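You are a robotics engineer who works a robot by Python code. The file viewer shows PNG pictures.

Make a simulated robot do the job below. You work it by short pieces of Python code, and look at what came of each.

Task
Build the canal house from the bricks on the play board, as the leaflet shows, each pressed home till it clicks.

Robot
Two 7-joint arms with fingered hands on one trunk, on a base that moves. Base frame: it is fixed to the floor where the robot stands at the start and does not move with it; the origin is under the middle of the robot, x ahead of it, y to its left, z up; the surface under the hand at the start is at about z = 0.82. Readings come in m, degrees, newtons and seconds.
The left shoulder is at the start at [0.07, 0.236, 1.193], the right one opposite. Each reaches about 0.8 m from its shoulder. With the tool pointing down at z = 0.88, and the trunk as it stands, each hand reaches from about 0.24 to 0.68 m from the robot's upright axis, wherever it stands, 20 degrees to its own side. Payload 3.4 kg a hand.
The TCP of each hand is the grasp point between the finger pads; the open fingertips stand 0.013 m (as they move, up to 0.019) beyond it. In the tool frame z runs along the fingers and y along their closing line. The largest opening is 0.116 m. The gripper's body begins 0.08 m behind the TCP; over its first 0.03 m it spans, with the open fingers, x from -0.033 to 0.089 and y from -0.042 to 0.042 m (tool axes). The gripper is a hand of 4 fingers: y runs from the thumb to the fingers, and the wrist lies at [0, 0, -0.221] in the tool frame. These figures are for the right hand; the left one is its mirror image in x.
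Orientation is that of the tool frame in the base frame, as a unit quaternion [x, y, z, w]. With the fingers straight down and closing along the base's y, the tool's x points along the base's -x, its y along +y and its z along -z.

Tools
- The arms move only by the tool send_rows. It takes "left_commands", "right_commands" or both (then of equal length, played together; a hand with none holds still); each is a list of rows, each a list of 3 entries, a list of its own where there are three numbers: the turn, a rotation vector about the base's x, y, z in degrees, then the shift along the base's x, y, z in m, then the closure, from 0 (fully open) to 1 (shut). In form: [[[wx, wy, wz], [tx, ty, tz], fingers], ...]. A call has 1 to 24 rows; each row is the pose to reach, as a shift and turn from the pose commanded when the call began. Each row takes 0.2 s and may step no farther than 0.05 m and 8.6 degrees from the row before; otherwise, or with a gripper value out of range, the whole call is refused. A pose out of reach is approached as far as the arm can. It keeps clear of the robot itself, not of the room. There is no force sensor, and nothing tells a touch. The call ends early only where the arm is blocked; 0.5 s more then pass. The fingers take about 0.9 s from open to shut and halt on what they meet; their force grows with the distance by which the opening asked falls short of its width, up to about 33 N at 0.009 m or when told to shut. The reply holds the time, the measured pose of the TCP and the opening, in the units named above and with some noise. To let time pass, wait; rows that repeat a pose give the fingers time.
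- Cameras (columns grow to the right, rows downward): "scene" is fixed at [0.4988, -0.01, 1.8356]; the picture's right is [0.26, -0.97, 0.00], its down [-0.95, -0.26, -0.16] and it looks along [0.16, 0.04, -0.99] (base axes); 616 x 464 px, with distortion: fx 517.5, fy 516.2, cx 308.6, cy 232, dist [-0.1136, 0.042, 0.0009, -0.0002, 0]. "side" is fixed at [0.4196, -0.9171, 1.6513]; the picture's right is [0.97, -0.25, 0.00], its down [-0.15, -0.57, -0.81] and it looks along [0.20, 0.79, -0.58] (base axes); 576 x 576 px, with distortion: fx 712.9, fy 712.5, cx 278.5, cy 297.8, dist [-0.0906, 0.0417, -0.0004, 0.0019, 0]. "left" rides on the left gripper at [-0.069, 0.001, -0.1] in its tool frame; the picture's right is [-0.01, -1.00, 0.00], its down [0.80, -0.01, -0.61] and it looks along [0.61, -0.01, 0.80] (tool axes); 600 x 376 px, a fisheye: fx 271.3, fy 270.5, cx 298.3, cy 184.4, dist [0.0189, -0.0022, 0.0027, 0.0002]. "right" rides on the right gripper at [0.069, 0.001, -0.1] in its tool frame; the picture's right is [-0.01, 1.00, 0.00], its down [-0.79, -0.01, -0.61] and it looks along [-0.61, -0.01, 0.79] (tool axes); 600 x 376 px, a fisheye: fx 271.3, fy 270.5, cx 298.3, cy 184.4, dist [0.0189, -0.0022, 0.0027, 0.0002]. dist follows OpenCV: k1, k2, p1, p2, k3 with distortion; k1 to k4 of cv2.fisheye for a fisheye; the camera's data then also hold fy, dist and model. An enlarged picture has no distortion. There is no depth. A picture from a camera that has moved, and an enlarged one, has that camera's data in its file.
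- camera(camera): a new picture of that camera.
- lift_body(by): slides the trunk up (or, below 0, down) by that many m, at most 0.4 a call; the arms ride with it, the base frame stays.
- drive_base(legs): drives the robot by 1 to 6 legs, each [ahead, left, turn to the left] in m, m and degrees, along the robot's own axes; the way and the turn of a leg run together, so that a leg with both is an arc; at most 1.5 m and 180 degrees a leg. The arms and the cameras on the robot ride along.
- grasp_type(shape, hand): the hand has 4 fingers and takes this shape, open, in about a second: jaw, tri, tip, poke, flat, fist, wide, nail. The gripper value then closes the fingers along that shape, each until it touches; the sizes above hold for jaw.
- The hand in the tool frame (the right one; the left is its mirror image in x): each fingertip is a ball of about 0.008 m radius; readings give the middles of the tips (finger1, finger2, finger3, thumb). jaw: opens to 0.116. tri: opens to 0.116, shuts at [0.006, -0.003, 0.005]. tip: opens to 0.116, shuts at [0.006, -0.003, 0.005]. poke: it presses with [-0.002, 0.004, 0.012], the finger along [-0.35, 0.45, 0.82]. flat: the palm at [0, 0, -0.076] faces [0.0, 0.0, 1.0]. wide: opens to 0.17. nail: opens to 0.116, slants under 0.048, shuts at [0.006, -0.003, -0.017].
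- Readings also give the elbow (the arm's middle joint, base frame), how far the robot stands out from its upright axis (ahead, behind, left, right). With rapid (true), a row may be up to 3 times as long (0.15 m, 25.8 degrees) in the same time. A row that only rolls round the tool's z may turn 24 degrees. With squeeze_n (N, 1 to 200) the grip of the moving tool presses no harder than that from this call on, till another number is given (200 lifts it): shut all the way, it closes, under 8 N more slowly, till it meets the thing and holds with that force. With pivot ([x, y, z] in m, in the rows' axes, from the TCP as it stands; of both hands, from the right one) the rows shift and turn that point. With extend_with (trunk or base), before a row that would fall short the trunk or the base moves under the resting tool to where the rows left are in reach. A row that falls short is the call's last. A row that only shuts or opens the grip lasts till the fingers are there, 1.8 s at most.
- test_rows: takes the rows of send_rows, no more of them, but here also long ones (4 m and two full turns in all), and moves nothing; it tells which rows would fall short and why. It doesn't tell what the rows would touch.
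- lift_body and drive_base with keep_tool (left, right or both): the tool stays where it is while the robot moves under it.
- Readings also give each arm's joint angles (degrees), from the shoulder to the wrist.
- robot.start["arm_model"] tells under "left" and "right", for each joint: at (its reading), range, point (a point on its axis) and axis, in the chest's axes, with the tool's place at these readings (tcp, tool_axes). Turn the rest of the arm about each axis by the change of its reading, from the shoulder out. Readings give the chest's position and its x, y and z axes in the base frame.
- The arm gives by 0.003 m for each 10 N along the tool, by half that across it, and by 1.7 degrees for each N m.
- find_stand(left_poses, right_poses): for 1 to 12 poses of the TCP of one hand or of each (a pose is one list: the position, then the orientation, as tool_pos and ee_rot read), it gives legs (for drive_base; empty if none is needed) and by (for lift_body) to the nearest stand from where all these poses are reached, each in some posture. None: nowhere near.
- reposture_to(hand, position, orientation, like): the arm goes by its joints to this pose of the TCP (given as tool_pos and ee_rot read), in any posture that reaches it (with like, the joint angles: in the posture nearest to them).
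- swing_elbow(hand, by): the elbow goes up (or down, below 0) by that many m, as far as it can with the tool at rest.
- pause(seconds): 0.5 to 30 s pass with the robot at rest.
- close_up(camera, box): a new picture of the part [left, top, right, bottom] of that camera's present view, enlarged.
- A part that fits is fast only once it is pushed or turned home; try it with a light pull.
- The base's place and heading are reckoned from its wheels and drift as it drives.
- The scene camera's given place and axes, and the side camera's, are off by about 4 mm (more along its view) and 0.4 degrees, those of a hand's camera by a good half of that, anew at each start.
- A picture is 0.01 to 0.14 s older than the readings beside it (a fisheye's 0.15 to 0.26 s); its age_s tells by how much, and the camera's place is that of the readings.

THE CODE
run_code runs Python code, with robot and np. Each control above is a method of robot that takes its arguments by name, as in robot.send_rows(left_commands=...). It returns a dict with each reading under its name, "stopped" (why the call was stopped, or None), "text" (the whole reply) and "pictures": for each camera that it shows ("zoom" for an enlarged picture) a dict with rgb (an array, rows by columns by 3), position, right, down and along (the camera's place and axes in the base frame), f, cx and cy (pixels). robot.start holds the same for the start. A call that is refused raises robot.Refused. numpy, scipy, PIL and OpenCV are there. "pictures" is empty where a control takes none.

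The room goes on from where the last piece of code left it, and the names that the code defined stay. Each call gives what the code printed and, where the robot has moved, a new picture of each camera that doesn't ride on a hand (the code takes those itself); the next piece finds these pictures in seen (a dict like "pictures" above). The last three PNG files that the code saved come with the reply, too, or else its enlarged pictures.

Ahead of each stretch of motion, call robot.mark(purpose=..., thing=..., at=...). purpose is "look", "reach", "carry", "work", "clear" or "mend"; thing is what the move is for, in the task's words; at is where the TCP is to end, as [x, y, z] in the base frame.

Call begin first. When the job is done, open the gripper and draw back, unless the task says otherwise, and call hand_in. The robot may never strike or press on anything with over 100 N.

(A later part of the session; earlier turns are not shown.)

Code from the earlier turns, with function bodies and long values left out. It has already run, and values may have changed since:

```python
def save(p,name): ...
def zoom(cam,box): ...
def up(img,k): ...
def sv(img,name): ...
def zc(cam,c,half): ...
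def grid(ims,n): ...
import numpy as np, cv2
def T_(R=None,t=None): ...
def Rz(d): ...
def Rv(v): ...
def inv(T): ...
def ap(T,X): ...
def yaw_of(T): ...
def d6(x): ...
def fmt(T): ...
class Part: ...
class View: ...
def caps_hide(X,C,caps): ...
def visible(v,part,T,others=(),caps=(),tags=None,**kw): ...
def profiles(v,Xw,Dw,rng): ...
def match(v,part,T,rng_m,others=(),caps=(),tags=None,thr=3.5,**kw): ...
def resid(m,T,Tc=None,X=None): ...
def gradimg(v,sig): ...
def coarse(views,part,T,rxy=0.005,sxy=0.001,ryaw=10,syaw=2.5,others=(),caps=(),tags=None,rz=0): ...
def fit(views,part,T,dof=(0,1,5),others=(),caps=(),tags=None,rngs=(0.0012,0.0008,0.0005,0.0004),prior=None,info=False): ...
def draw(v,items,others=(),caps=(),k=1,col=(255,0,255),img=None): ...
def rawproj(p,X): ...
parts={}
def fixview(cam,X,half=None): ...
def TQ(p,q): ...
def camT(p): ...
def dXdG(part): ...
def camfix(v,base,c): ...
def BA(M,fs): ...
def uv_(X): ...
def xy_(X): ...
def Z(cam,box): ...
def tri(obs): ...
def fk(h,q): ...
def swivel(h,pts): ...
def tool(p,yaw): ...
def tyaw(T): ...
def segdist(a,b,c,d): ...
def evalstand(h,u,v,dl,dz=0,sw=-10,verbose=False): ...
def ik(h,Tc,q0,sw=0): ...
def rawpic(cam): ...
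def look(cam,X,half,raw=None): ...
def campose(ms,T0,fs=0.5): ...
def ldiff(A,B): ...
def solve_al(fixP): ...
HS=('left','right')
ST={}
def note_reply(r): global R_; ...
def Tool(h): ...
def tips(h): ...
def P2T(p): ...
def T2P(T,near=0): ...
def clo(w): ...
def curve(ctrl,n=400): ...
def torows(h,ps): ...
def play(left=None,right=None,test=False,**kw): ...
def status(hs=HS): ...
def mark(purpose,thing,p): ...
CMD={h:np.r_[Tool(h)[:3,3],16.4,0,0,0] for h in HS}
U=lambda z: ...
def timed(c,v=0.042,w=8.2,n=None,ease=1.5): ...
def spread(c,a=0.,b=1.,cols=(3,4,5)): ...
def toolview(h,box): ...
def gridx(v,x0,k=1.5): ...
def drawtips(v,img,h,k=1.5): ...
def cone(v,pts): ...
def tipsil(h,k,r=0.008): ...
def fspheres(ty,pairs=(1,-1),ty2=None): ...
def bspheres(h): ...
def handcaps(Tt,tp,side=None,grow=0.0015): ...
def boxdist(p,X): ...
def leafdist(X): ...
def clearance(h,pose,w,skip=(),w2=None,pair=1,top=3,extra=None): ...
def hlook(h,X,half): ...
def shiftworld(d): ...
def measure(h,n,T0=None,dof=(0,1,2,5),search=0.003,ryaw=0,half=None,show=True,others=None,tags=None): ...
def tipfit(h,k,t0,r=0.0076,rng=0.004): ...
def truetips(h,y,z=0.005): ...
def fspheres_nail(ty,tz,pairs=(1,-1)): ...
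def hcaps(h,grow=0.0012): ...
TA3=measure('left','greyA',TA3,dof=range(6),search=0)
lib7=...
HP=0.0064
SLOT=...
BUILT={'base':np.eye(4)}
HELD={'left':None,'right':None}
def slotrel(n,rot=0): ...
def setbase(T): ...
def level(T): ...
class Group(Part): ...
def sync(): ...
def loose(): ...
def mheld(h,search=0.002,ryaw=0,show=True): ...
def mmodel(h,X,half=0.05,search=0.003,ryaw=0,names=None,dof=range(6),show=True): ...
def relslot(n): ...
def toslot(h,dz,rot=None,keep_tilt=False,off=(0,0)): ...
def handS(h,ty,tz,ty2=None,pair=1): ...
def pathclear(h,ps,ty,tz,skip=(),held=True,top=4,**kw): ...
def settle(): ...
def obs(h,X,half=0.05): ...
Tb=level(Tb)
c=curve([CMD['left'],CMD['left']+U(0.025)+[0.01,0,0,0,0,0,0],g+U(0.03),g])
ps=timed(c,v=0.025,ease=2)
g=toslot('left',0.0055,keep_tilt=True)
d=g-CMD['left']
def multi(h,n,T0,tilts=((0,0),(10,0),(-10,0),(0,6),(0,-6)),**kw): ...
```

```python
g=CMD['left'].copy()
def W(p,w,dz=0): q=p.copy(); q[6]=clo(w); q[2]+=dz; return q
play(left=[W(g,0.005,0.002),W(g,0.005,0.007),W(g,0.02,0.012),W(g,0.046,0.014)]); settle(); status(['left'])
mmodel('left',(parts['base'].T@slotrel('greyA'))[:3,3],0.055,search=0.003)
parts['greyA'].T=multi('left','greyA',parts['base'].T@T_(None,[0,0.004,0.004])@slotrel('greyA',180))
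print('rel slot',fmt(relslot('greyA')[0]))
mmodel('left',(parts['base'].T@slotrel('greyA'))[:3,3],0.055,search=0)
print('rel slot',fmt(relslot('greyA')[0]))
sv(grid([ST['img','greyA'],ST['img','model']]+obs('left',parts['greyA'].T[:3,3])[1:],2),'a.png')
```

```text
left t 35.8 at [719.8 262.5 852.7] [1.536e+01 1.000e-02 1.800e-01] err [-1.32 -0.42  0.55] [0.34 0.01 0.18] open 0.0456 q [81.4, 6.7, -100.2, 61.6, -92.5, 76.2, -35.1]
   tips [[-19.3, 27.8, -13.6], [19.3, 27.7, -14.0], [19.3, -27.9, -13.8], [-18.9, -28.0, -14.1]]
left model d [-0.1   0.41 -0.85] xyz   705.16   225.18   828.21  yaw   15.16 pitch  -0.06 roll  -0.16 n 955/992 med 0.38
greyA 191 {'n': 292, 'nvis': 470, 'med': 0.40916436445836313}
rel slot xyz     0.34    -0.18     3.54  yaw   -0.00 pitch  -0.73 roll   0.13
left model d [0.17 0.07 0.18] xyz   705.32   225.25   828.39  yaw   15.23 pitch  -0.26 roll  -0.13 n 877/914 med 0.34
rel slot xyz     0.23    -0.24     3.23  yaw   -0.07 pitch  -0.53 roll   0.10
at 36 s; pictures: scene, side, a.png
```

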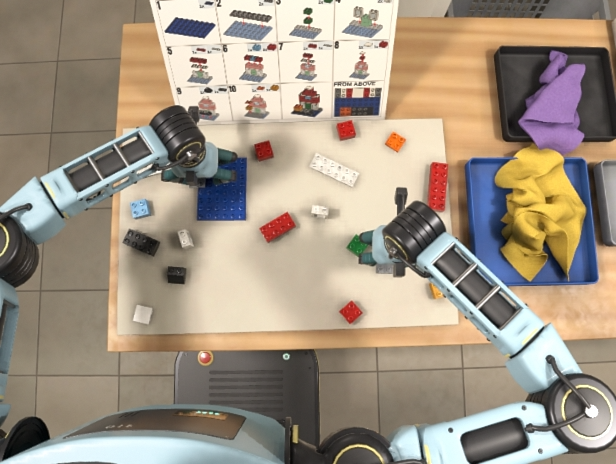

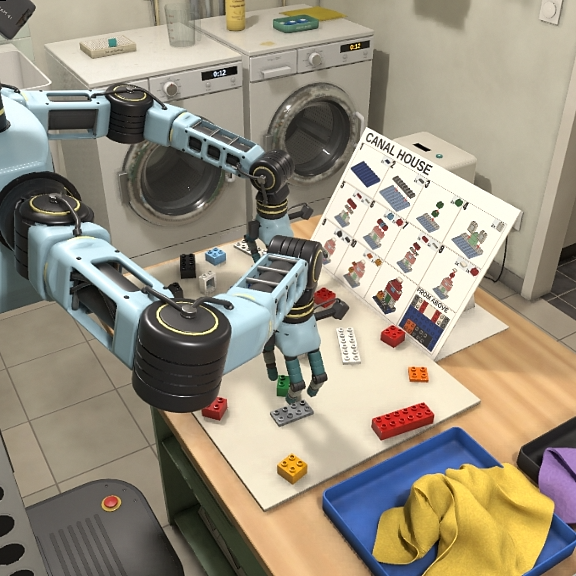

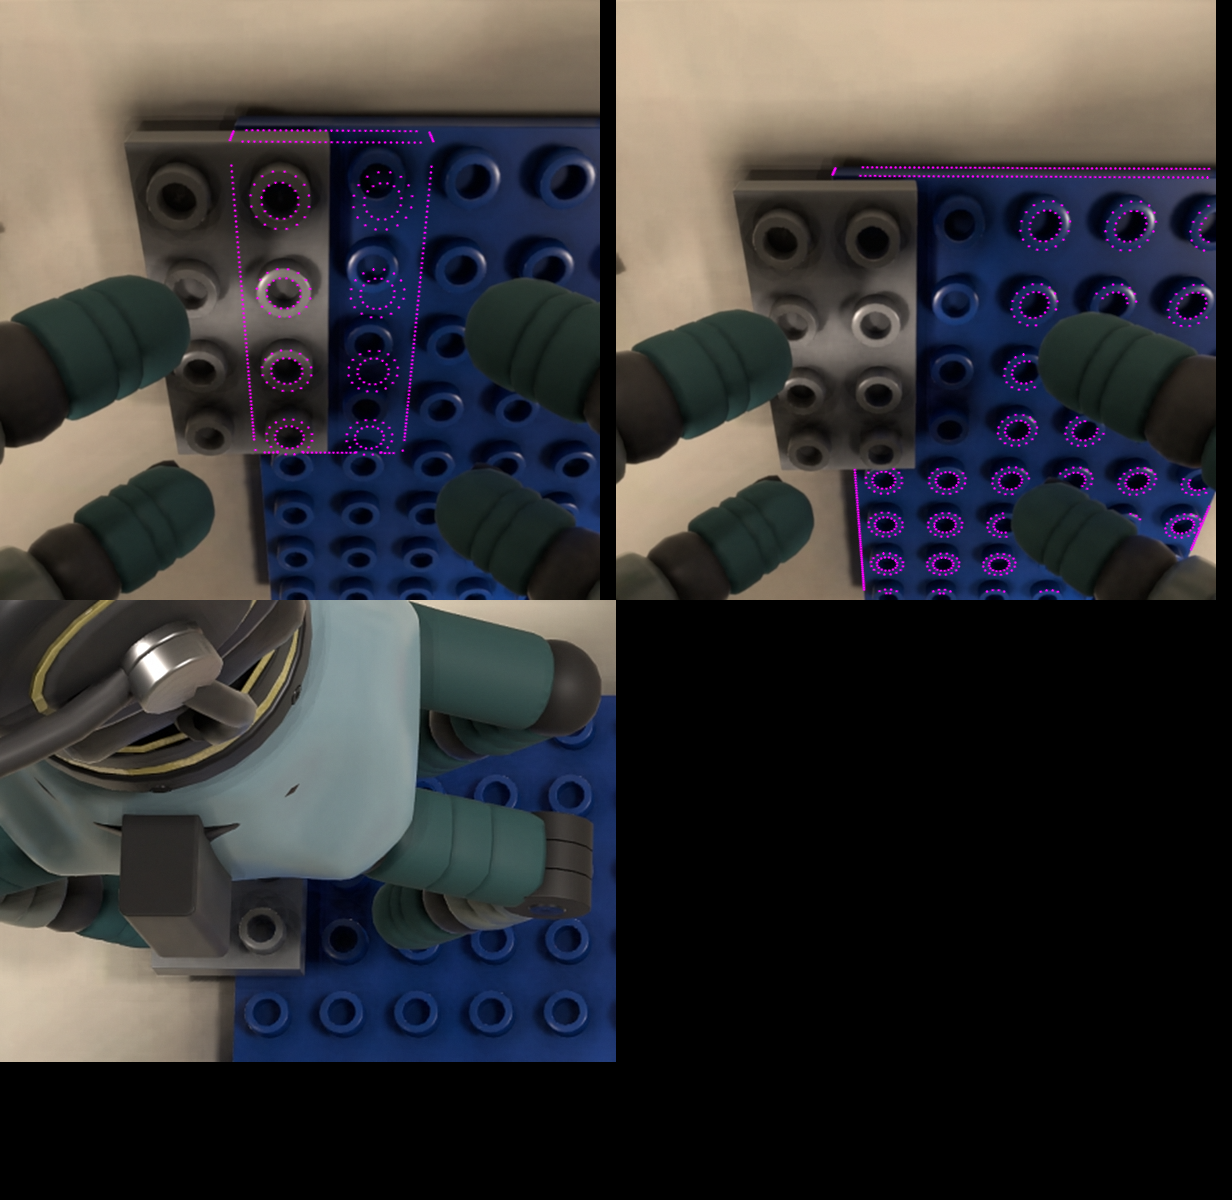

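```python
T0=parts['base'].T@T_(None,[0,0.016,0.0032])@slotrel('greyA',180)
parts['greyA'].T=measure('left','greyA',T0,dof=range(6),search=0.0015); mmodel('left',(parts['base'].T@slotrel('greyA'))[:3,3],0.055,search=0)
print('rel slot',fmt(relslot('greyA')[0]))
def grip_pose(h,n,inx,inz,yaw=None,ty=0.,tx=0.,iny=0.):
    """tool pose so that the part's origin lies at (inx,iny,inz) of the untilted tool frame"""
    T=parts[n].T; yw=yaw_of(T); ref=CMD[h][3] if yaw is None else yaw
    yw=ref+(yw-ref+45)%90-45
    p=np.r_[0,0,0,yw,ty,tx]; p[:3]=T[:3,3]-P2T(np.r_[0,0,0,yw,0,0])[:3,:3]@[inx,iny,inz]
    return np.r_[p,CMD[h][6]]
g=W(grip_pose('left','greyA',-0.008,-0.0017),0.026); print(np.round((g-CMD['left'])[:3]*1000,2))
mark('mend','grey plate',g)
play(left=[W((CMD['left']+g)/2,0.036,0.005),W(g,0.026,0.005),W(g,0.026,0.002),g]); settle(); status(['left'])
parts['greyA'].T=measure('left','greyA',dof=range(6),search=0.003)
print('in tool',fmt(inv(P2T(CMD['left']))@parts['greyA'].T))
ims=truetips('left',0.020,-0.019)
sv(grid([ST['img','greyA'],grid(ims,2)],2),'a.png')
```

```text
left greyA d [ 0.34 -0.06  0.46] xyz   723.87   279.92   838.49  yaw -164.81 pitch   0.81 roll  -1.05 n 453/468 med 0.39
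left model d [-0.07 -0.04 -0.09] xyz   705.25   225.21   828.30  yaw   15.19 pitch  -0.15 roll  -0.20 n 1044/1092 med 0.33
rel slot xyz     0.34    15.88     3.87  yaw   -0.01 pitch  -0.65 roll   1.26
[ -4.94  14.86 -15.37]
left t 37.6 at [714.9 278.9 835.8] [15.31  0.05  0.16] err [-1.26  1.03 -1.02] [0.13 0.05 0.16] open 0.0257 q [80.0, 9.4, -101.1, 63.3, -93.5, 74.3, -35.7]
   tips [[-18.7, 20.9, -16.6], [19.2, 21.7, -16.8], [19.4, -20.9, -17.1], [-18.6, -21.2, -16.3]]
left greyA d [ 0.7  -0.94  1.82] xyz   724.57   278.98   840.30  yaw -164.66 pitch   0.66 roll  -1.60 n 409/431 med 0.35
in tool xyz    -8.43    -1.09    -3.52  yaw   -0.16 pitch  -0.66 roll 178.40
left seen tips [[-19.0, 20.6, -19.2], [19.0, 20.9, -17.3], [19.0, -20.0, -16.1], [-19.0, -20.5, -19.3]]
at 38 s; pictures: scene, side, a.png
```

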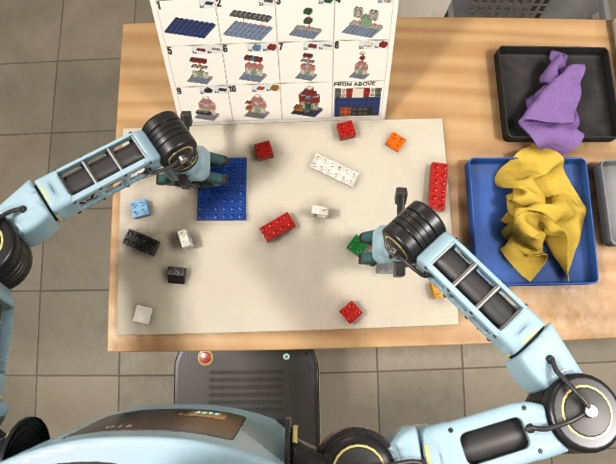

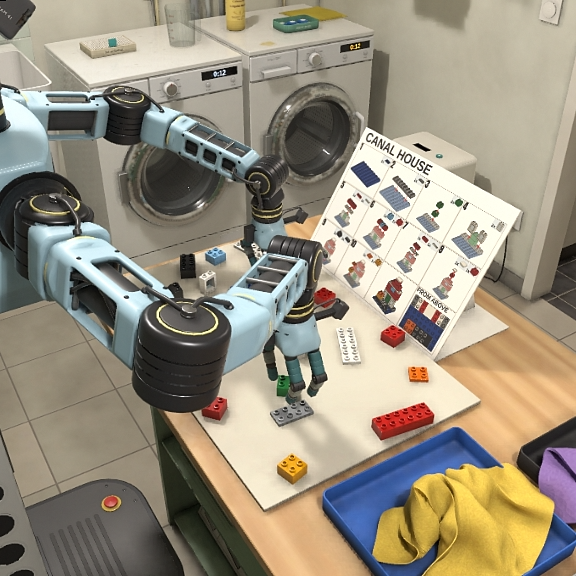

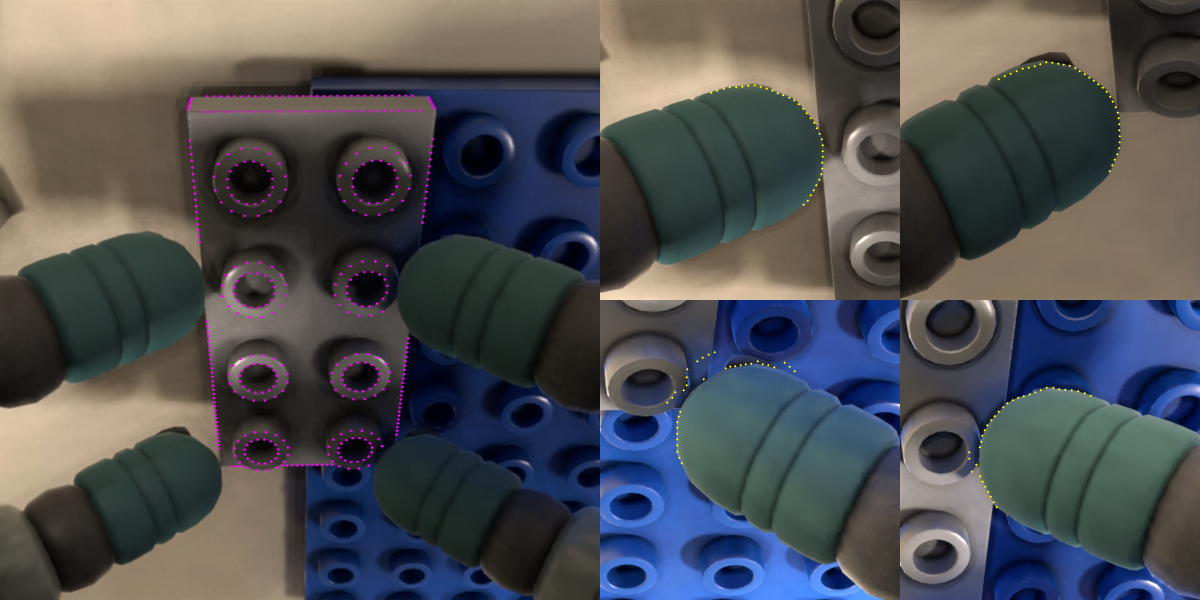

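```python
g=W(grip_pose('left','greyA',-0.008,-0.0021),0.026); print(np.round((g-CMD['left'])[:3]*1000,2))
play(left=[g,g,W(g,0.019),W(g,0.0115)],squeeze_n=5); settle(); status(['left'])
parts['greyA'].T=measure('left','greyA',dof=range(6),search=0.003); mmodel('left',(parts['base'].T@slotrel('greyA'))[:3,3],0.055,search=0.003)
print('in tool',fmt(inv(P2T(CMD['left']))@parts['greyA'].T)); print('rel slot',fmt(relslot('greyA')[0]))
ims=truetips('left',0.015,-0.019)
sv(grid([ST['img','greyA'],grid(ims,2)],2),'a.png')
```

```text
[ 0.71 -0.96  1.42]
left t 40.6 at [714.7 277.  837.5] [15.29  0.08  0.2 ] err [-2.13  0.18 -0.71] [-0.06  0.08  0.2 ] open 0.0124 q [80.1, 9.1, -101.0, 62.8, -93.3, 74.5, -35.9]
   tips [[-18.4, 13.7, -16.9], [18.6, 13.8, -17.9], [19.2, -14.7, -17.8], [-18.3, -13.9, -17.1]]
left greyA d [2.13 1.26 0.99] xyz   726.71   280.24   841.29  yaw -164.37 pitch   1.54 roll   5.74 n 256/325 med 0.65
left model d [ 0.62 -1.04  1.11] xyz   705.87   224.17   829.41  yaw   15.64 pitch  -0.22 roll  -0.17 n 771/819 med 0.39
in tool xyz   -10.39     0.65    -3.09  yaw   -0.28 pitch  -1.54 roll -174.26
rel slot xyz     3.22    16.35     5.49  yaw   -0.01 pitch  -1.32 roll  -5.56
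left seen tips [[-19.0, 13.6, -19.4], [19.0, 13.6, -17.8], [19.0, -13.0, -17.7], [-19.0, -13.6, -19.1]]
at 41 s; pictures: scene, side, a.png
```

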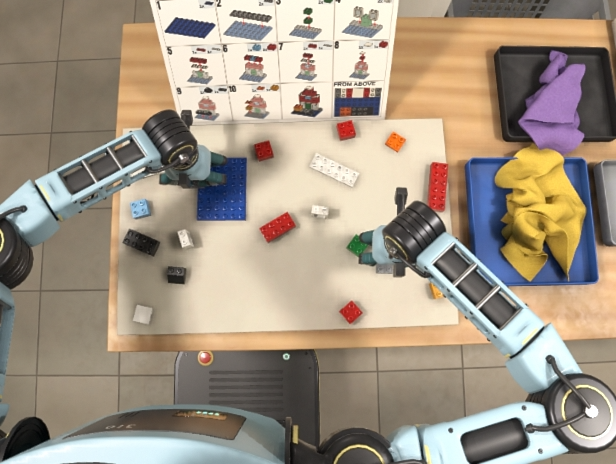

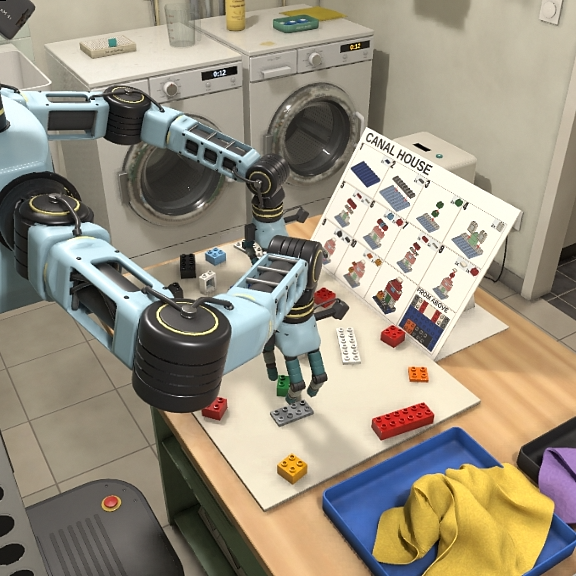

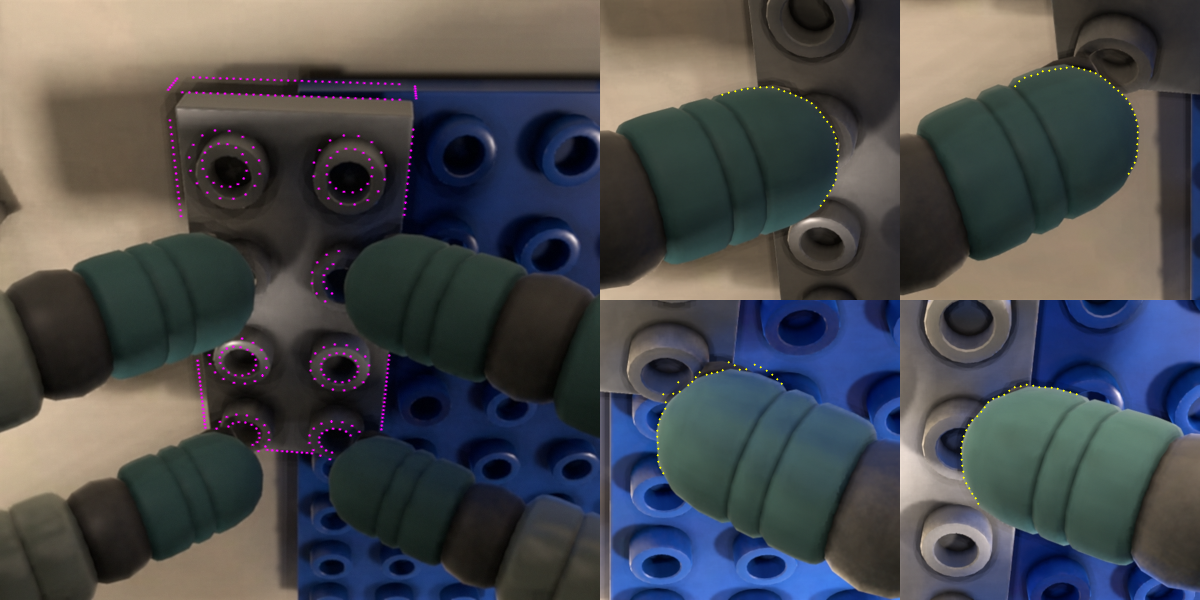

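```python
T0=parts['base'].T@T_(None,[0,0.017,0.0025])@slotrel('greyA',180)
parts['greyA'].T=measure('left','greyA',T0@T_(Rv(np.radians([5,0,0]))),dof=range(6),search=0.0015,ryaw=1.5)
parts['greyA'].T=measure('left','greyA',dof=range(6),search=0)
print('in tool',fmt(inv(P2T(CMD['left']))@parts['greyA'].T)); print('rel slot',fmt(relslot('greyA')[0]))
Tt=P2T(CMD['left'])
sv(grid([ST['img','greyA'],hlook('left',ap(Tt,[0.019,0,-0.012]),0.022).rgb,hlook('left',ap(Tt,[-0.019,0,-0.012]),0.022).rgb,hlook('left',ap(Tt,[-0.04,0,-0.003]),0.022).rgb],2),'a.png')
v=look('right',parts['greyA'].T[:3,3],0.05)
if v is not None: sv(v.rgb,'b.png')
```

```text
left greyA d [ 0.65 -0.89 -0.11] xyz   724.09   279.10   838.17  yaw -164.30 pitch   1.58 roll   6.36 n 320/333 med 0.39
left greyA d [0.01 0.01 0.01] xyz   724.10   279.11   838.18  yaw -164.28 pitch   1.59 roll   6.39 n 326/334 med 0.37
in tool xyz    -7.57     0.25     0.02  yaw   -0.37 pitch  -1.59 roll -173.61
rel slot xyz     0.39    15.97     2.39  yaw    0.08 pitch  -1.37 roll  -6.22
at 41 s; pictures: a.png
```

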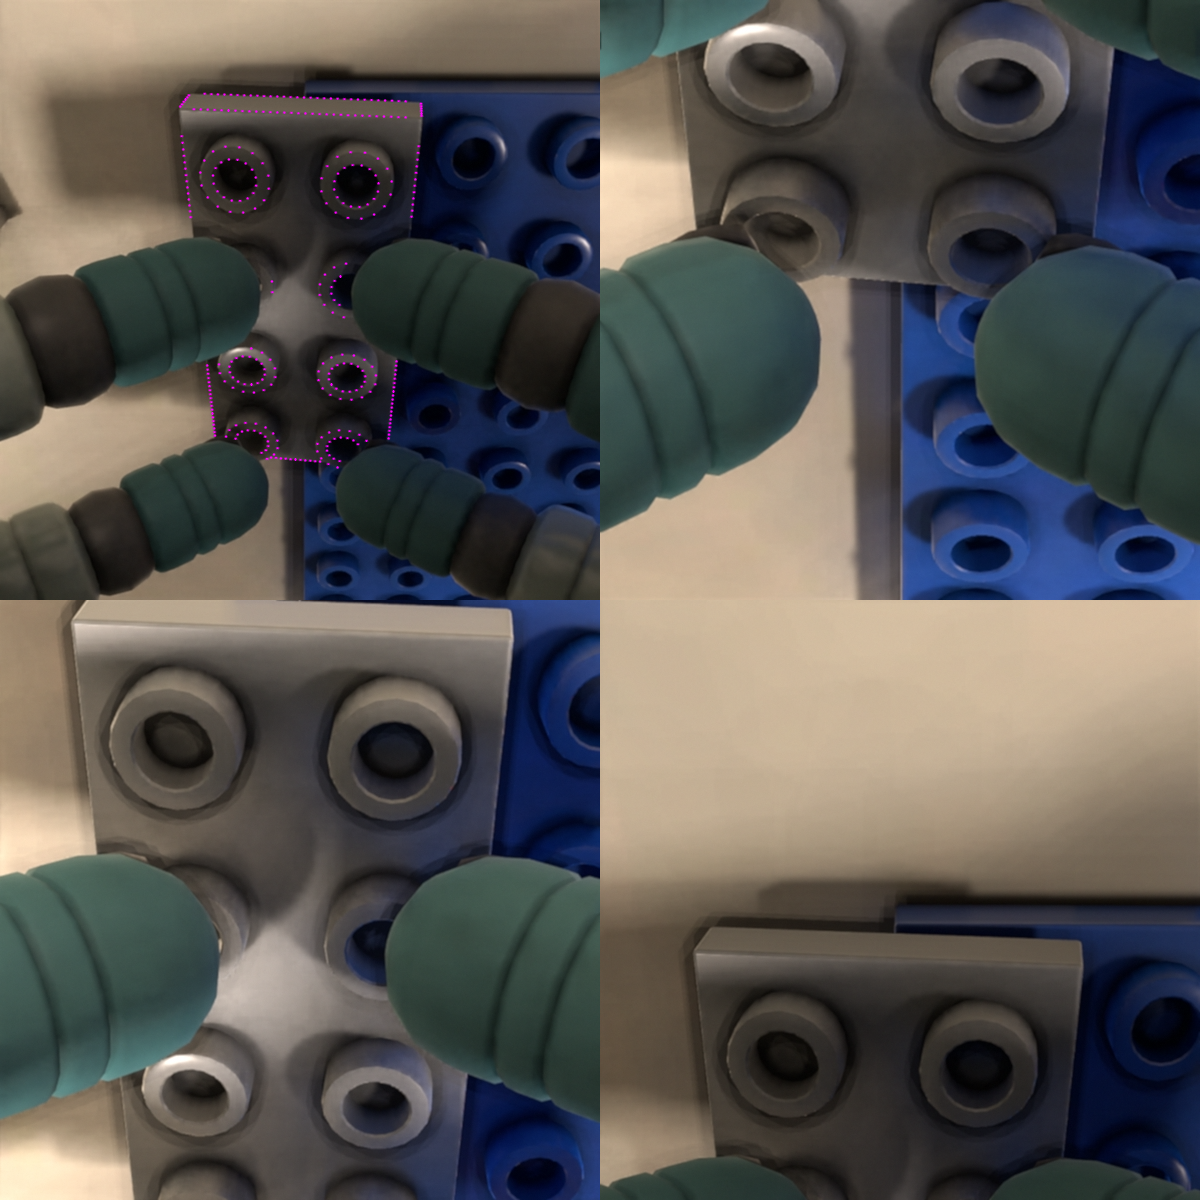

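```python
g=CMD['left'].copy(); Tprev=parts['greyA'].T.copy()
play(left=[g+U(z) for z in(0.002,0.005,0.008)]); settle(); status(['left'])
mmodel('left',(parts['base'].T@slotrel('greyA'))[:3,3],0.055,search=0.003)
T0=parts['base'].T@T_(None,[0,0.016,0.007])@slotrel('greyA',180)
p=parts['greyA']; v=hlook('left',T0[:3,3],0.042); best=None
for dz in(0.003,0.007,0.011):
  for rx in(0,6):
    T=parts['base'].T@T_(None,[0,0.016,dz])@slotrel('greyA',180)@T_(Rv(np.radians([rx,0,0])))
    T=coarse([v],p,T,rxy=0.0015,sxy=0.00075,rz=0.002,ryaw=0,others=parts.values(),caps=hcaps('left'))
    T,st,ms=fit([v],p,T,dof=range(6),others=parts.values(),caps=hcaps('left'),info=True); sc=(abs(resid(ms[0],T))<0.6).sum()
    if best is None or sc>best[0]: best=(sc,T,st)
p.T=best[1]; print(best[0],best[2]); print('in tool',fmt(inv(P2T(CMD['left']))@p.T)); print('rel slot',fmt(relslot('greyA')[0]))
sv(draw(v,[(p,p.T)],parts.values(),hcaps('left')),'a.png')
```

```text
left t 42.1 at [717.1 276.9 845.2] [15.34  0.06  0.19] err [ 0.22  0.01 -1.03] [-0.01  0.06  0.19] open 0.0124 q [80.9, 9.3, -100.6, 63.6, -93.0, 75.3, -35.6]
   tips [[-18.4, 13.7, -16.9], [18.6, 13.8, -17.9], [19.0, -14.2, -16.8], [-18.3, -13.9, -17.1]]
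left model d [-0.6   0.54  0.44] xyz   705.27   224.71   829.85  yaw   15.61 pitch  -0.19 roll  -0.19 n 784/850 med 0.45
248 {'n': 366, 'nvis': 379, 'med': 0.3919935824208326}
in tool xyz    -7.22     0.72     7.92  yaw   -0.37 pitch  -2.49 roll -171.11
rel slot xyz     0.45    15.77     2.09  yaw    0.10 pitch  -2.29 roll  -8.70
at 42 s; pictures: scene, side, a.png
```

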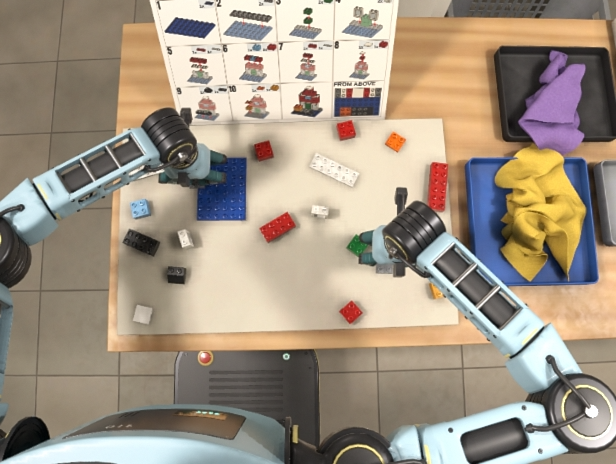

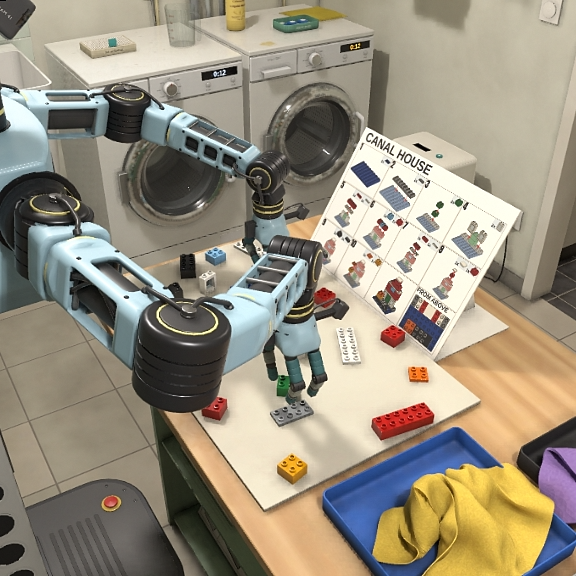

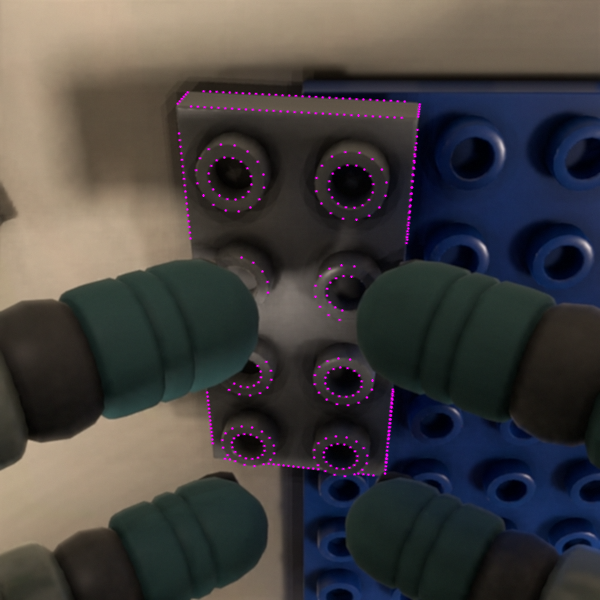

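```python
g=CMD['left']+U(0.028); mark('mend','grey plate',g)
play(left=[CMD['left']+U(0.008),CMD['left']+U(0.02),g])
note_reply(robot.grasp_type(shape='jaw',hand='left')); CMD['left'][6]=0
def pair_pose(h,X,yaw,pairx,tz=0.0046,ty=0.,tx=0.):
    """pose that puts the middle between the tips of the pair at tool x=pairx on world point X"""
    p=np.r_[0,0,0,yaw,ty,tx]; p[:3]=X-P2T(p)[:3,:3]@[pairx,0,tz]; return np.r_[p,CMD[h][6]]
Tb=parts['base'].T; Xg=ap(Tb,[0.0324,0.048+0.0065,0.0134])
g=W(pair_pose('left',Xg,yaw_of(Tb)-90,-0.019),0.074); print(g)
print(pathclear('left',g,0.045,0.005,top=6))
c=spread(curve([CMD['left'],g+U(0.03),g+U(0.012)]),0,0.9); ps=timed(c); print(len(ps),pathclear('left',ps,0.05,0.005),play(left=ps,test=True).split('\n')[0])
play(left=ps); settle(); status(['left'])
Told=inv(parts['base'].T)@parts['greyA'].T
mmodel('left',(parts['base'].T@slotrel('greyA'))[:3,3],0.06,search=0.004); parts['greyA'].T=parts['base'].T@Told
parts['greyA'].T=measure('left','greyA',dof=range(6),search=0.0015); print('rel slot',fmt(relslot('greyA')[0]))
sv(grid([ST['img','greyA'],ST['img','model']],2),'a.png')
```

```text
[  0.71664042   0.3042456    0.8477745  -74.39149952   0.
   0.           0.36206897]
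{'base': 1.6, 'greenA': 2.5, 'greyA': 5.2, 'whiteA': 8.1, 'lblue': 49.3, 'leaflet': 51.4}
13 {'greenA': 3.7, 'base': 10.2, 'greyA': 12.5, 'whiteA': 17.8} every row is in reach
left t 47.8 at [714.8 303.  860.4] [-74.29   0.19  -0.27] err [-1.83 -1.25  0.66] [ 0.1   0.19 -0.27] open 0.0752 q [82.6, 13.7, -99.9, 66.4, -92.1, 76.7, -127.0]
   tips [[-18.5, 45.4, 3.9], [18.9, 44.8, 5.1], [18.7, -44.6, 4.3], [-19.5, -45.1, 4.7]]
left model d [ 1.36  1.37 -1.19] xyz   706.63   226.08   828.66  yaw   15.59 pitch  -0.21 roll  -0.42 n 850/862 med 0.19
left greyA d [-0.38 -0.05 -0.5 ] xyz   724.61   280.80   836.42  yaw -164.39 pitch   2.20 roll   8.62 n 468/496 med 0.25
rel slot xyz     0.06    15.82     1.59  yaw    0.01 pitch  -2.00 roll  -8.20
at 48 s; pictures: scene, side, a.png
```

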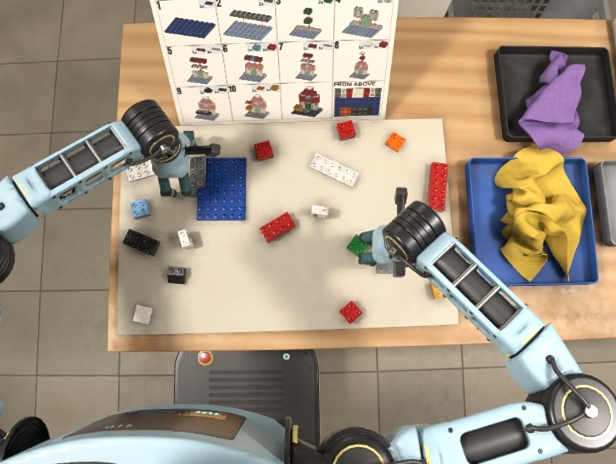

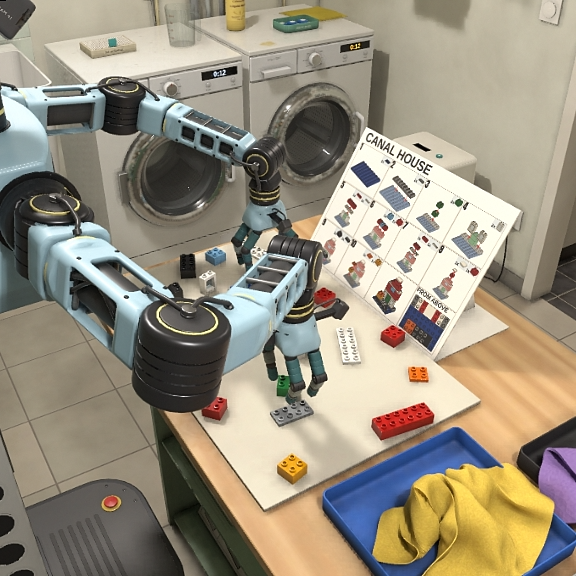

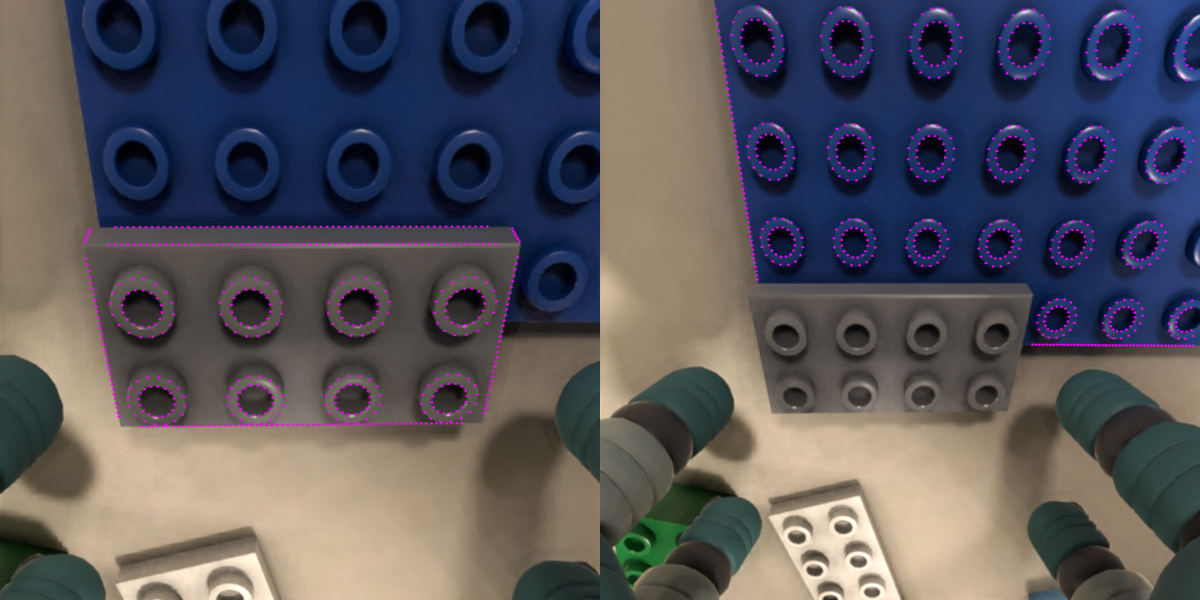

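```python
Tb=parts['base'].T; Xg=ap(Tb,[0.0322,0.048+0.007,0.0132])
g=W(pair_pose('left',Xg,yaw_of(Tb)-90,-0.019),0.070); print(np.round((g-CMD['left'])[:3]*1000,2))
play(left=[g+U(0.008),g+U(0.003),g,g,W(g,0.066),W(g,0.058)],squeeze_n=7.5); settle(); status(['left'])
Told=inv(parts['base'].T)@parts['greyA'].T
mmodel('left',(parts['base'].T@slotrel('greyA'))[:3,3],0.06,search=0.003); parts['greyA'].T=parts['base'].T@Told
parts['greyA'].T=measure('left','greyA',dof=range(6),search=0.0015); print('rel slot',fmt(relslot('greyA')[0])); print('in tool',fmt(inv(P2T(CMD['left']))@parts['greyA'].T))
ims=truetips('left',0.038,0.004)
sv(grid([ST['img','greyA'],ST['img','model'],grid(ims,2)],2),'a.png')
```

```text
[  1.04   1.84 -13.6 ]
left t 50.5 at [715.9 305.3 846.6] [-7.424e+01  3.000e-02 -2.600e-01] err [-1.75 -0.77  0.47] [ 0.17  0.03 -0.26] open 0.0542 q [81.2, 13.3, -100.3, 65.0, -92.6, 75.4, -127.9]
   tips [[-18.8, 35.0, 4.0], [19.6, 34.2, 4.9], [19.1, -33.9, 4.0], [-17.6, -36.1, 4.7]]
left model d [ 0.26 -0.81 -1.61] xyz   706.89   225.26   827.05  yaw   15.75 pitch  -0.19 roll  -0.25 n 805/825 med 0.19
left greyA d [-0.46  0.85  1.34] xyz   724.28   280.87   836.29  yaw -164.33 pitch   0.58 roll  12.21 n 281/446 med 0.76
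rel slot xyz    -0.14    16.76     2.94  yaw   -0.08 pitch  -0.40 roll -11.96
in tool xyz   -26.06    -0.43     9.89  yaw  -90.08 pitch  -0.58 roll -167.79
left seen tips [[-19.0, 33.2, 2.3], [19.0, 33.1, 4.3], [19.0, -32.6, 4.0], [-19.0, -34.0, 2.0]]
at 50 s; pictures: scene, side, a.png
```

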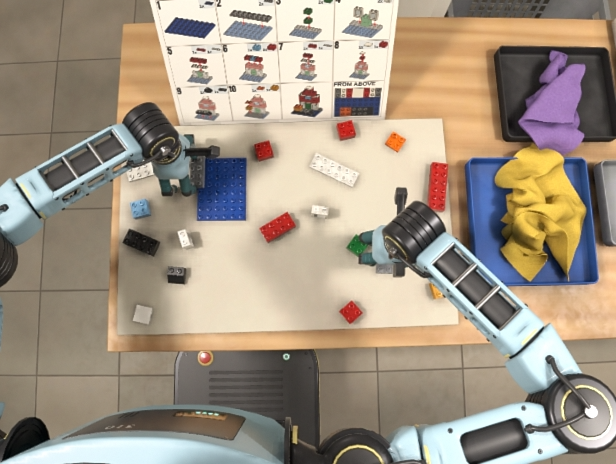

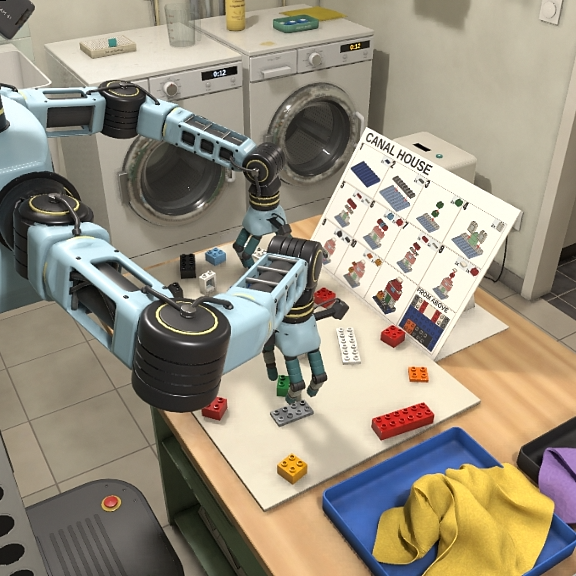

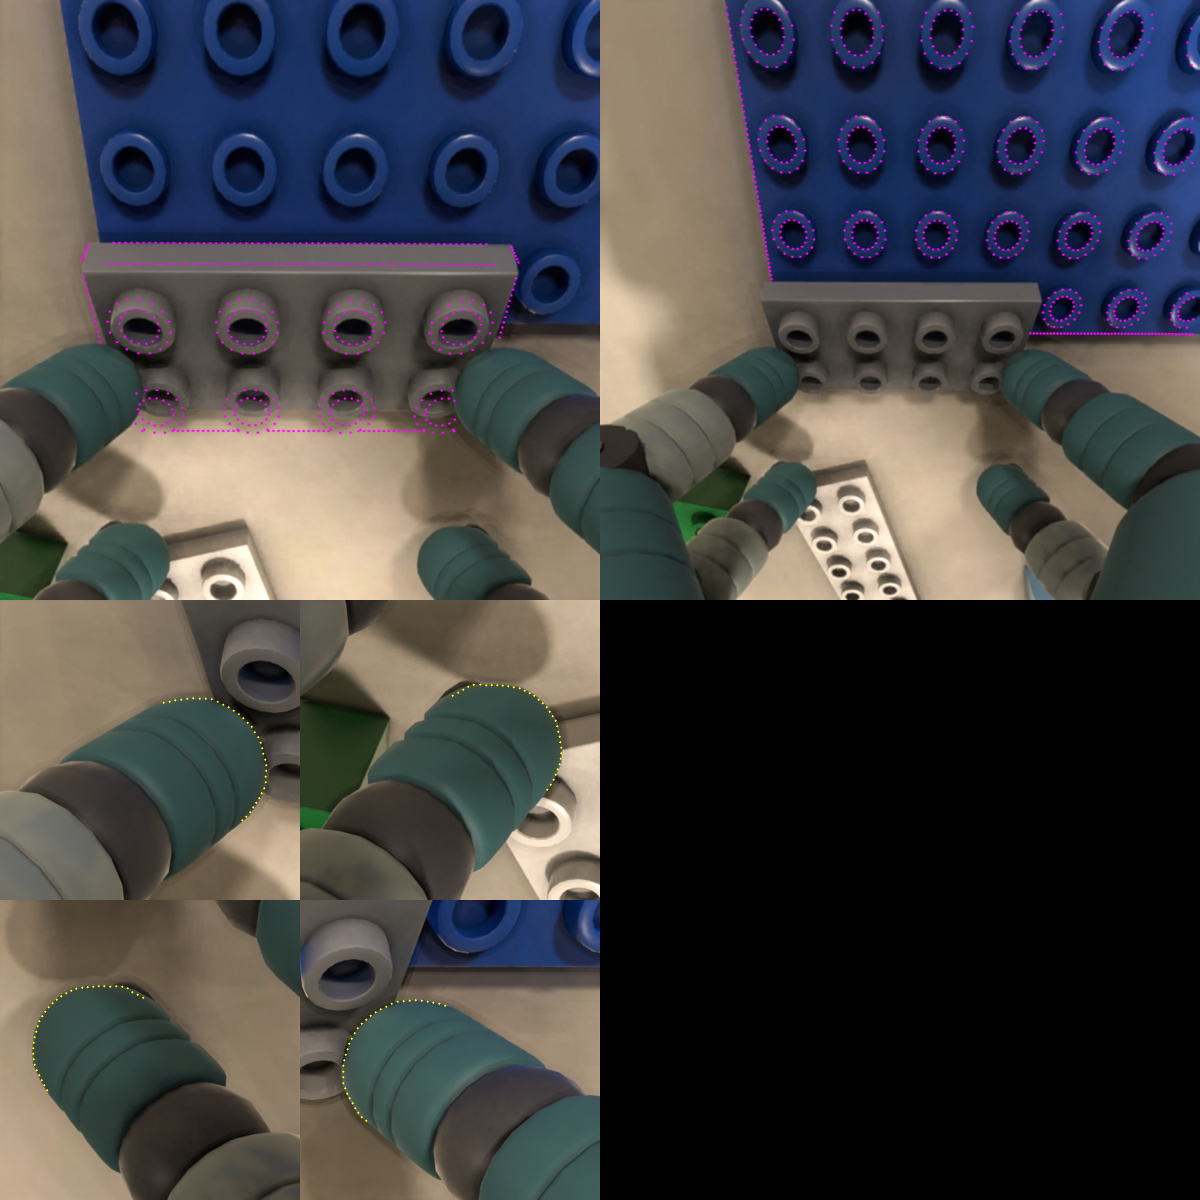

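```python
def bestfit(h,n,Ts,half=0.042,r=0.0015,rz=0.002,ryaw=0):
    p=parts[n]; v=hlook(h,Ts[0][:3,3],half); best=None; caps=hcaps(h)
    for T in Ts:
        T=coarse([v],p,T,rxy=r,sxy=0.00075,rz=rz,ryaw=ryaw,syaw=1.5,others=parts.values(),caps=caps)
        for k in range(2): T,st,ms=fit([v],p,T,dof=range(6),others=parts.values(),caps=caps,info=True)
        sc=(abs(resid(ms[0],T))<0.6).sum()
        if best is None or sc>best[0]: best=(sc,T,st)
    p.T=best[1]; print(n,best[0],best[2]); ST['img',n]=draw(v,[(p,p.T)],parts.values(),caps); return p.T
Tb=parts['base'].T
bestfit('left','greyA',[Tb@T_(None,[0,0.016,dz])@slotrel('greyA',180)@T_(Rv(np.radians([rx,0,0]))) for rx in(16,20,24,28) for dz in(0.0,)])
print('rel slot',fmt(relslot('greyA')[0])); print('in tool',fmt(inv(P2T(CMD['left']))@parts['greyA'].T))
for t in([-0.019,0.0332,0.0032],[-0.019,-0.034,0.0030]):
    print('seen ball centre in plate frame',np.round(ap(inv(parts['greyA'].T)@P2T(CMD['left']),t)*1000,2))
sv(up(ST['img','greyA'],1.5),'a.png'); sv(look('scene',parts['greyA'].T[:3,3],0.05).rgb,'b.png')
```

```text
greyA 319 {'n': 418, 'nvis': 435, 'med': 0.2840251199692718}
rel slot xyz    -0.19    15.55     0.32  yaw    0.02 pitch   0.01 roll -24.51
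in tool xyz   -27.28    -0.47    12.50  yaw  -90.18 pitch  -0.18 roll -155.25
seen ball centre in plate frame [-33.72  -3.57  11.78]
seen ball centre in plate frame [33.48 -3.59 12.23]
at 50 s; pictures: a.png, b.png
```

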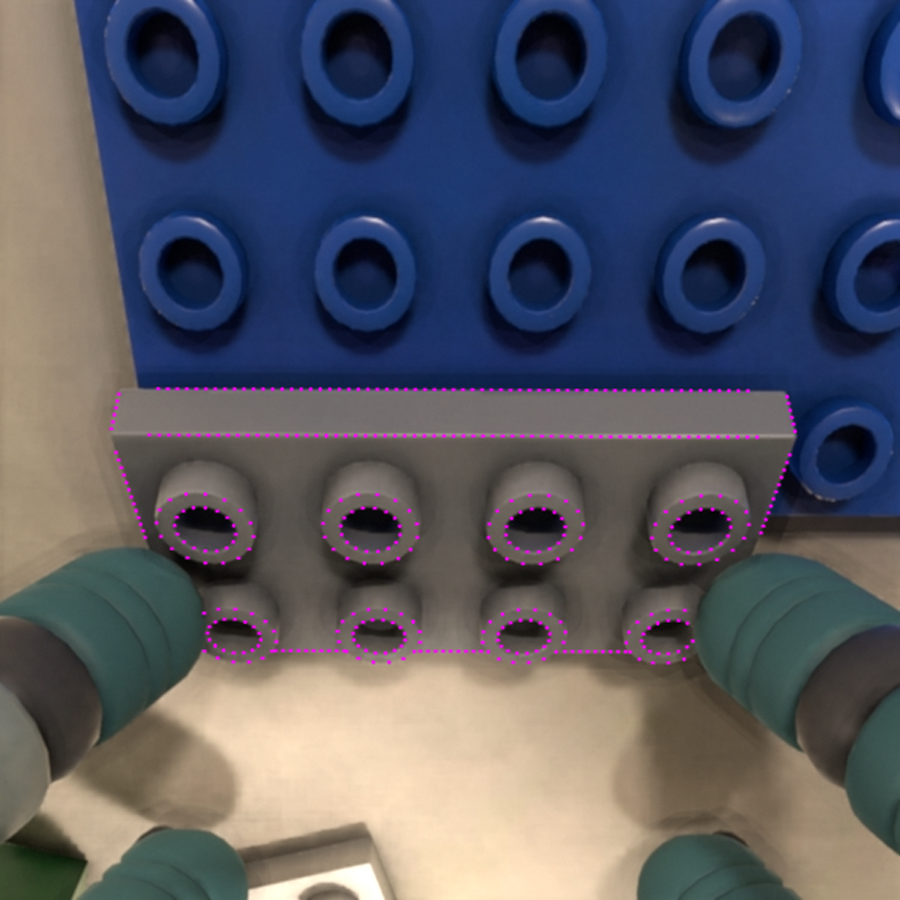

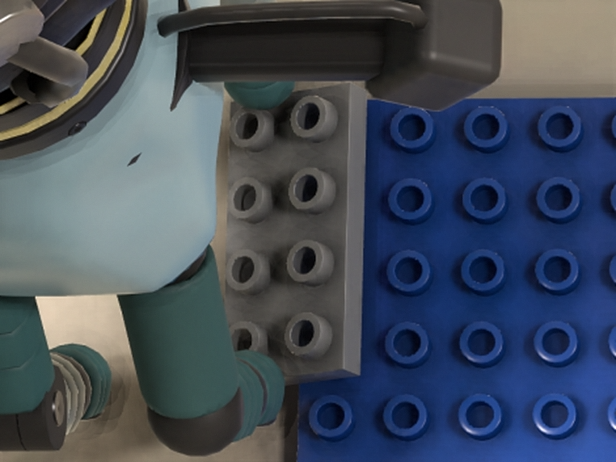

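```python
Tb=parts['base'].T; Trel=inv(Tb)@parts['greyA'].T
for n in('whiteA','greenA'):
    T0=parts[n].T.copy(); T0[2,3]=Tb[2,3]; parts[n].T=measure('left',n,T0,search=0.003)
Xg=ap(Tb,[0.0320,0.048+0.0087,0.0065])
for ty in(0,3,6):
    g=W(pair_pose('left',Xg,yaw_of(Tb)-90,-0.019,ty=ty),0.069); print(ty,ap(P2T(g),[0.019,0,0.005])-Xg,pathclear('left',g+U(0.0015),0.0425,0.005,top=5))
```

```text
left whiteA d [ 2.09  0.08 -0.44] xyz   710.46   378.76   826.61  yaw  -58.72 pitch   0.00 roll   0.00 n 674/686 med 0.32
left greenA d [-1.82 -3.28  3.25] xyz   771.82   357.67   830.30  yaw  -89.17 pitch   0.00 roll   0.00 n 21/25 med 0.06
0 [-0.0103129   0.03657382 -0.0004    ] {'greenA': -3.9, 'base': 1.1, 'whiteA': 2.4, 'greyA': 2.6, 'lblue': 47.3}
3 [-0.01030445  0.03654384  0.00158931] {'greenA': -3.2, 'base': 1.1, 'greyA': 2.6, 'whiteA': 2.9, 'lblue': 48.2}
6 [-0.01026775  0.0364137   0.00357427] {'greenA': -2.4, 'base': 1.2, 'greyA': 2.6, 'whiteA': 3.9, 'lblue': 48.7}
at 50 s; pictures: 485_zoom.png, 486_zoom.png
```

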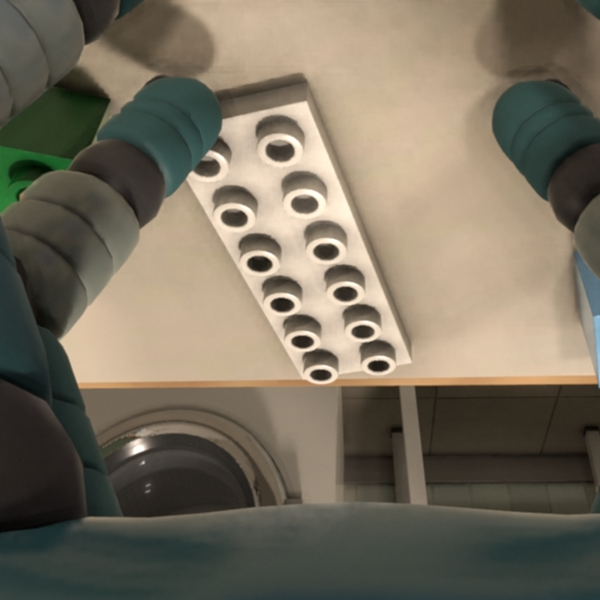

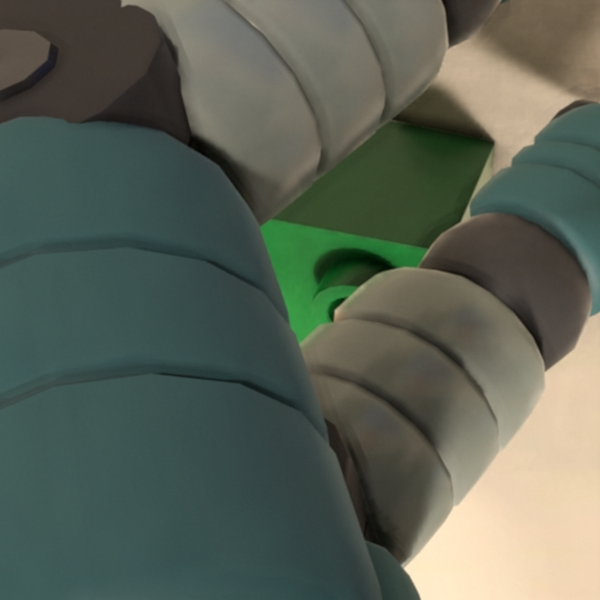

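```python
parts['greenA'].T=T_(Rz(-89.8),parts['whiteA'].T[:3,3]+[0.0653,-0.0177,0])
for ty in(0,5,10):
    g=W(pair_pose('left',Xg,yaw_of(Tb)-90,-0.019,ty=ty),0.069); print(ty,pathclear('left',g+U(0.0015),0.0425,0.005,top=5))
g=W(pair_pose('left',Xg,yaw_of(Tb)-90,-0.019,ty=8),0.069); print(np.round((g-CMD['left'])[:3]*1000,2))
c0_=CMD['left'].copy(); g1=W(g,0.069,0.008); g1[4]=4; g1[:3]=(c0_[:3]+g1[:3])/2+[0,0,0.002]
play(left=[W(c0_,0.069,0.003),g1,g+U(0.005),g+U(0.0015),g],squeeze_n=3); settle(); status(['left'])
mmodel('left',(parts['base'].T@slotrel('greyA'))[:3,3],0.06,search=0.003); Tb=parts['base'].T
bestfit('left','greyA',[Tb@Trel@T_(Rv(np.radians([rx,0,0]))) for rx in(0,-5,-10,-16)])
print('rel slot',fmt(relslot('greyA')[0]))
for t in tips('left')[[0,3]]: print('ball centre in plate frame',np.round(ap(inv(parts['greyA'].T)@P2T(CMD['left']),t)*1000,2),'in base frame',np.round(ap(inv(Tb)@P2T(CMD['left']),t)*1000,2))
sv(grid([ST['img','greyA'],ST['img','model']],2),'a.png')
```

```text
0 {'greenA': 1.0, 'base': 1.1, 'whiteA': 2.4, 'greyA': 2.6, 'lblue': 47.3}
5 {'base': 1.1, 'greenA': 2.2, 'greyA': 2.6, 'whiteA': 3.5, 'lblue': 48.6}
10 {'base': 1.2, 'greyA': 2.6, 'greenA': 3.3, 'whiteA': 5.6, 'lblue': 49.0}
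[-0.34 -0.06 -5.56]
left t 52.3 at [715.2 305.8 843.3] [-74.29   7.88  -0.16] err [-2.19 -0.24  2.69] [-0.04 -0.12 -0.16] open 0.0678 q [81.7, 6.9, -103.3, 59.1, -94.6, 79.8, -126.5]
   tips [[-18.5, 43.4, 3.6], [18.8, 41.8, 3.6], [19.7, -41.4, 4.2], [-18.2, -44.0, 3.8]]
left model d [-0.49  0.13 -1.16] xyz   706.40   225.39   825.88  yaw   15.91 pitch  -0.05 roll  -0.10 n 826/832 med 0.24
greyA 372 {'n': 443, 'nvis': 469, 'med': 0.30441803657424454}
rel slot xyz    -0.17    15.60     0.30  yaw   -0.05 pitch  -0.13 roll -24.40
ball centre in plate frame [-44.15  -7.48   5.38] in base frame [75.99 56.6   8.61]
ball centre in plate frame [43.25 -7.88  5.7 ] in base frame [-11.41  57.17   8.53]
at 52 s; pictures: scene, side, a.png
```

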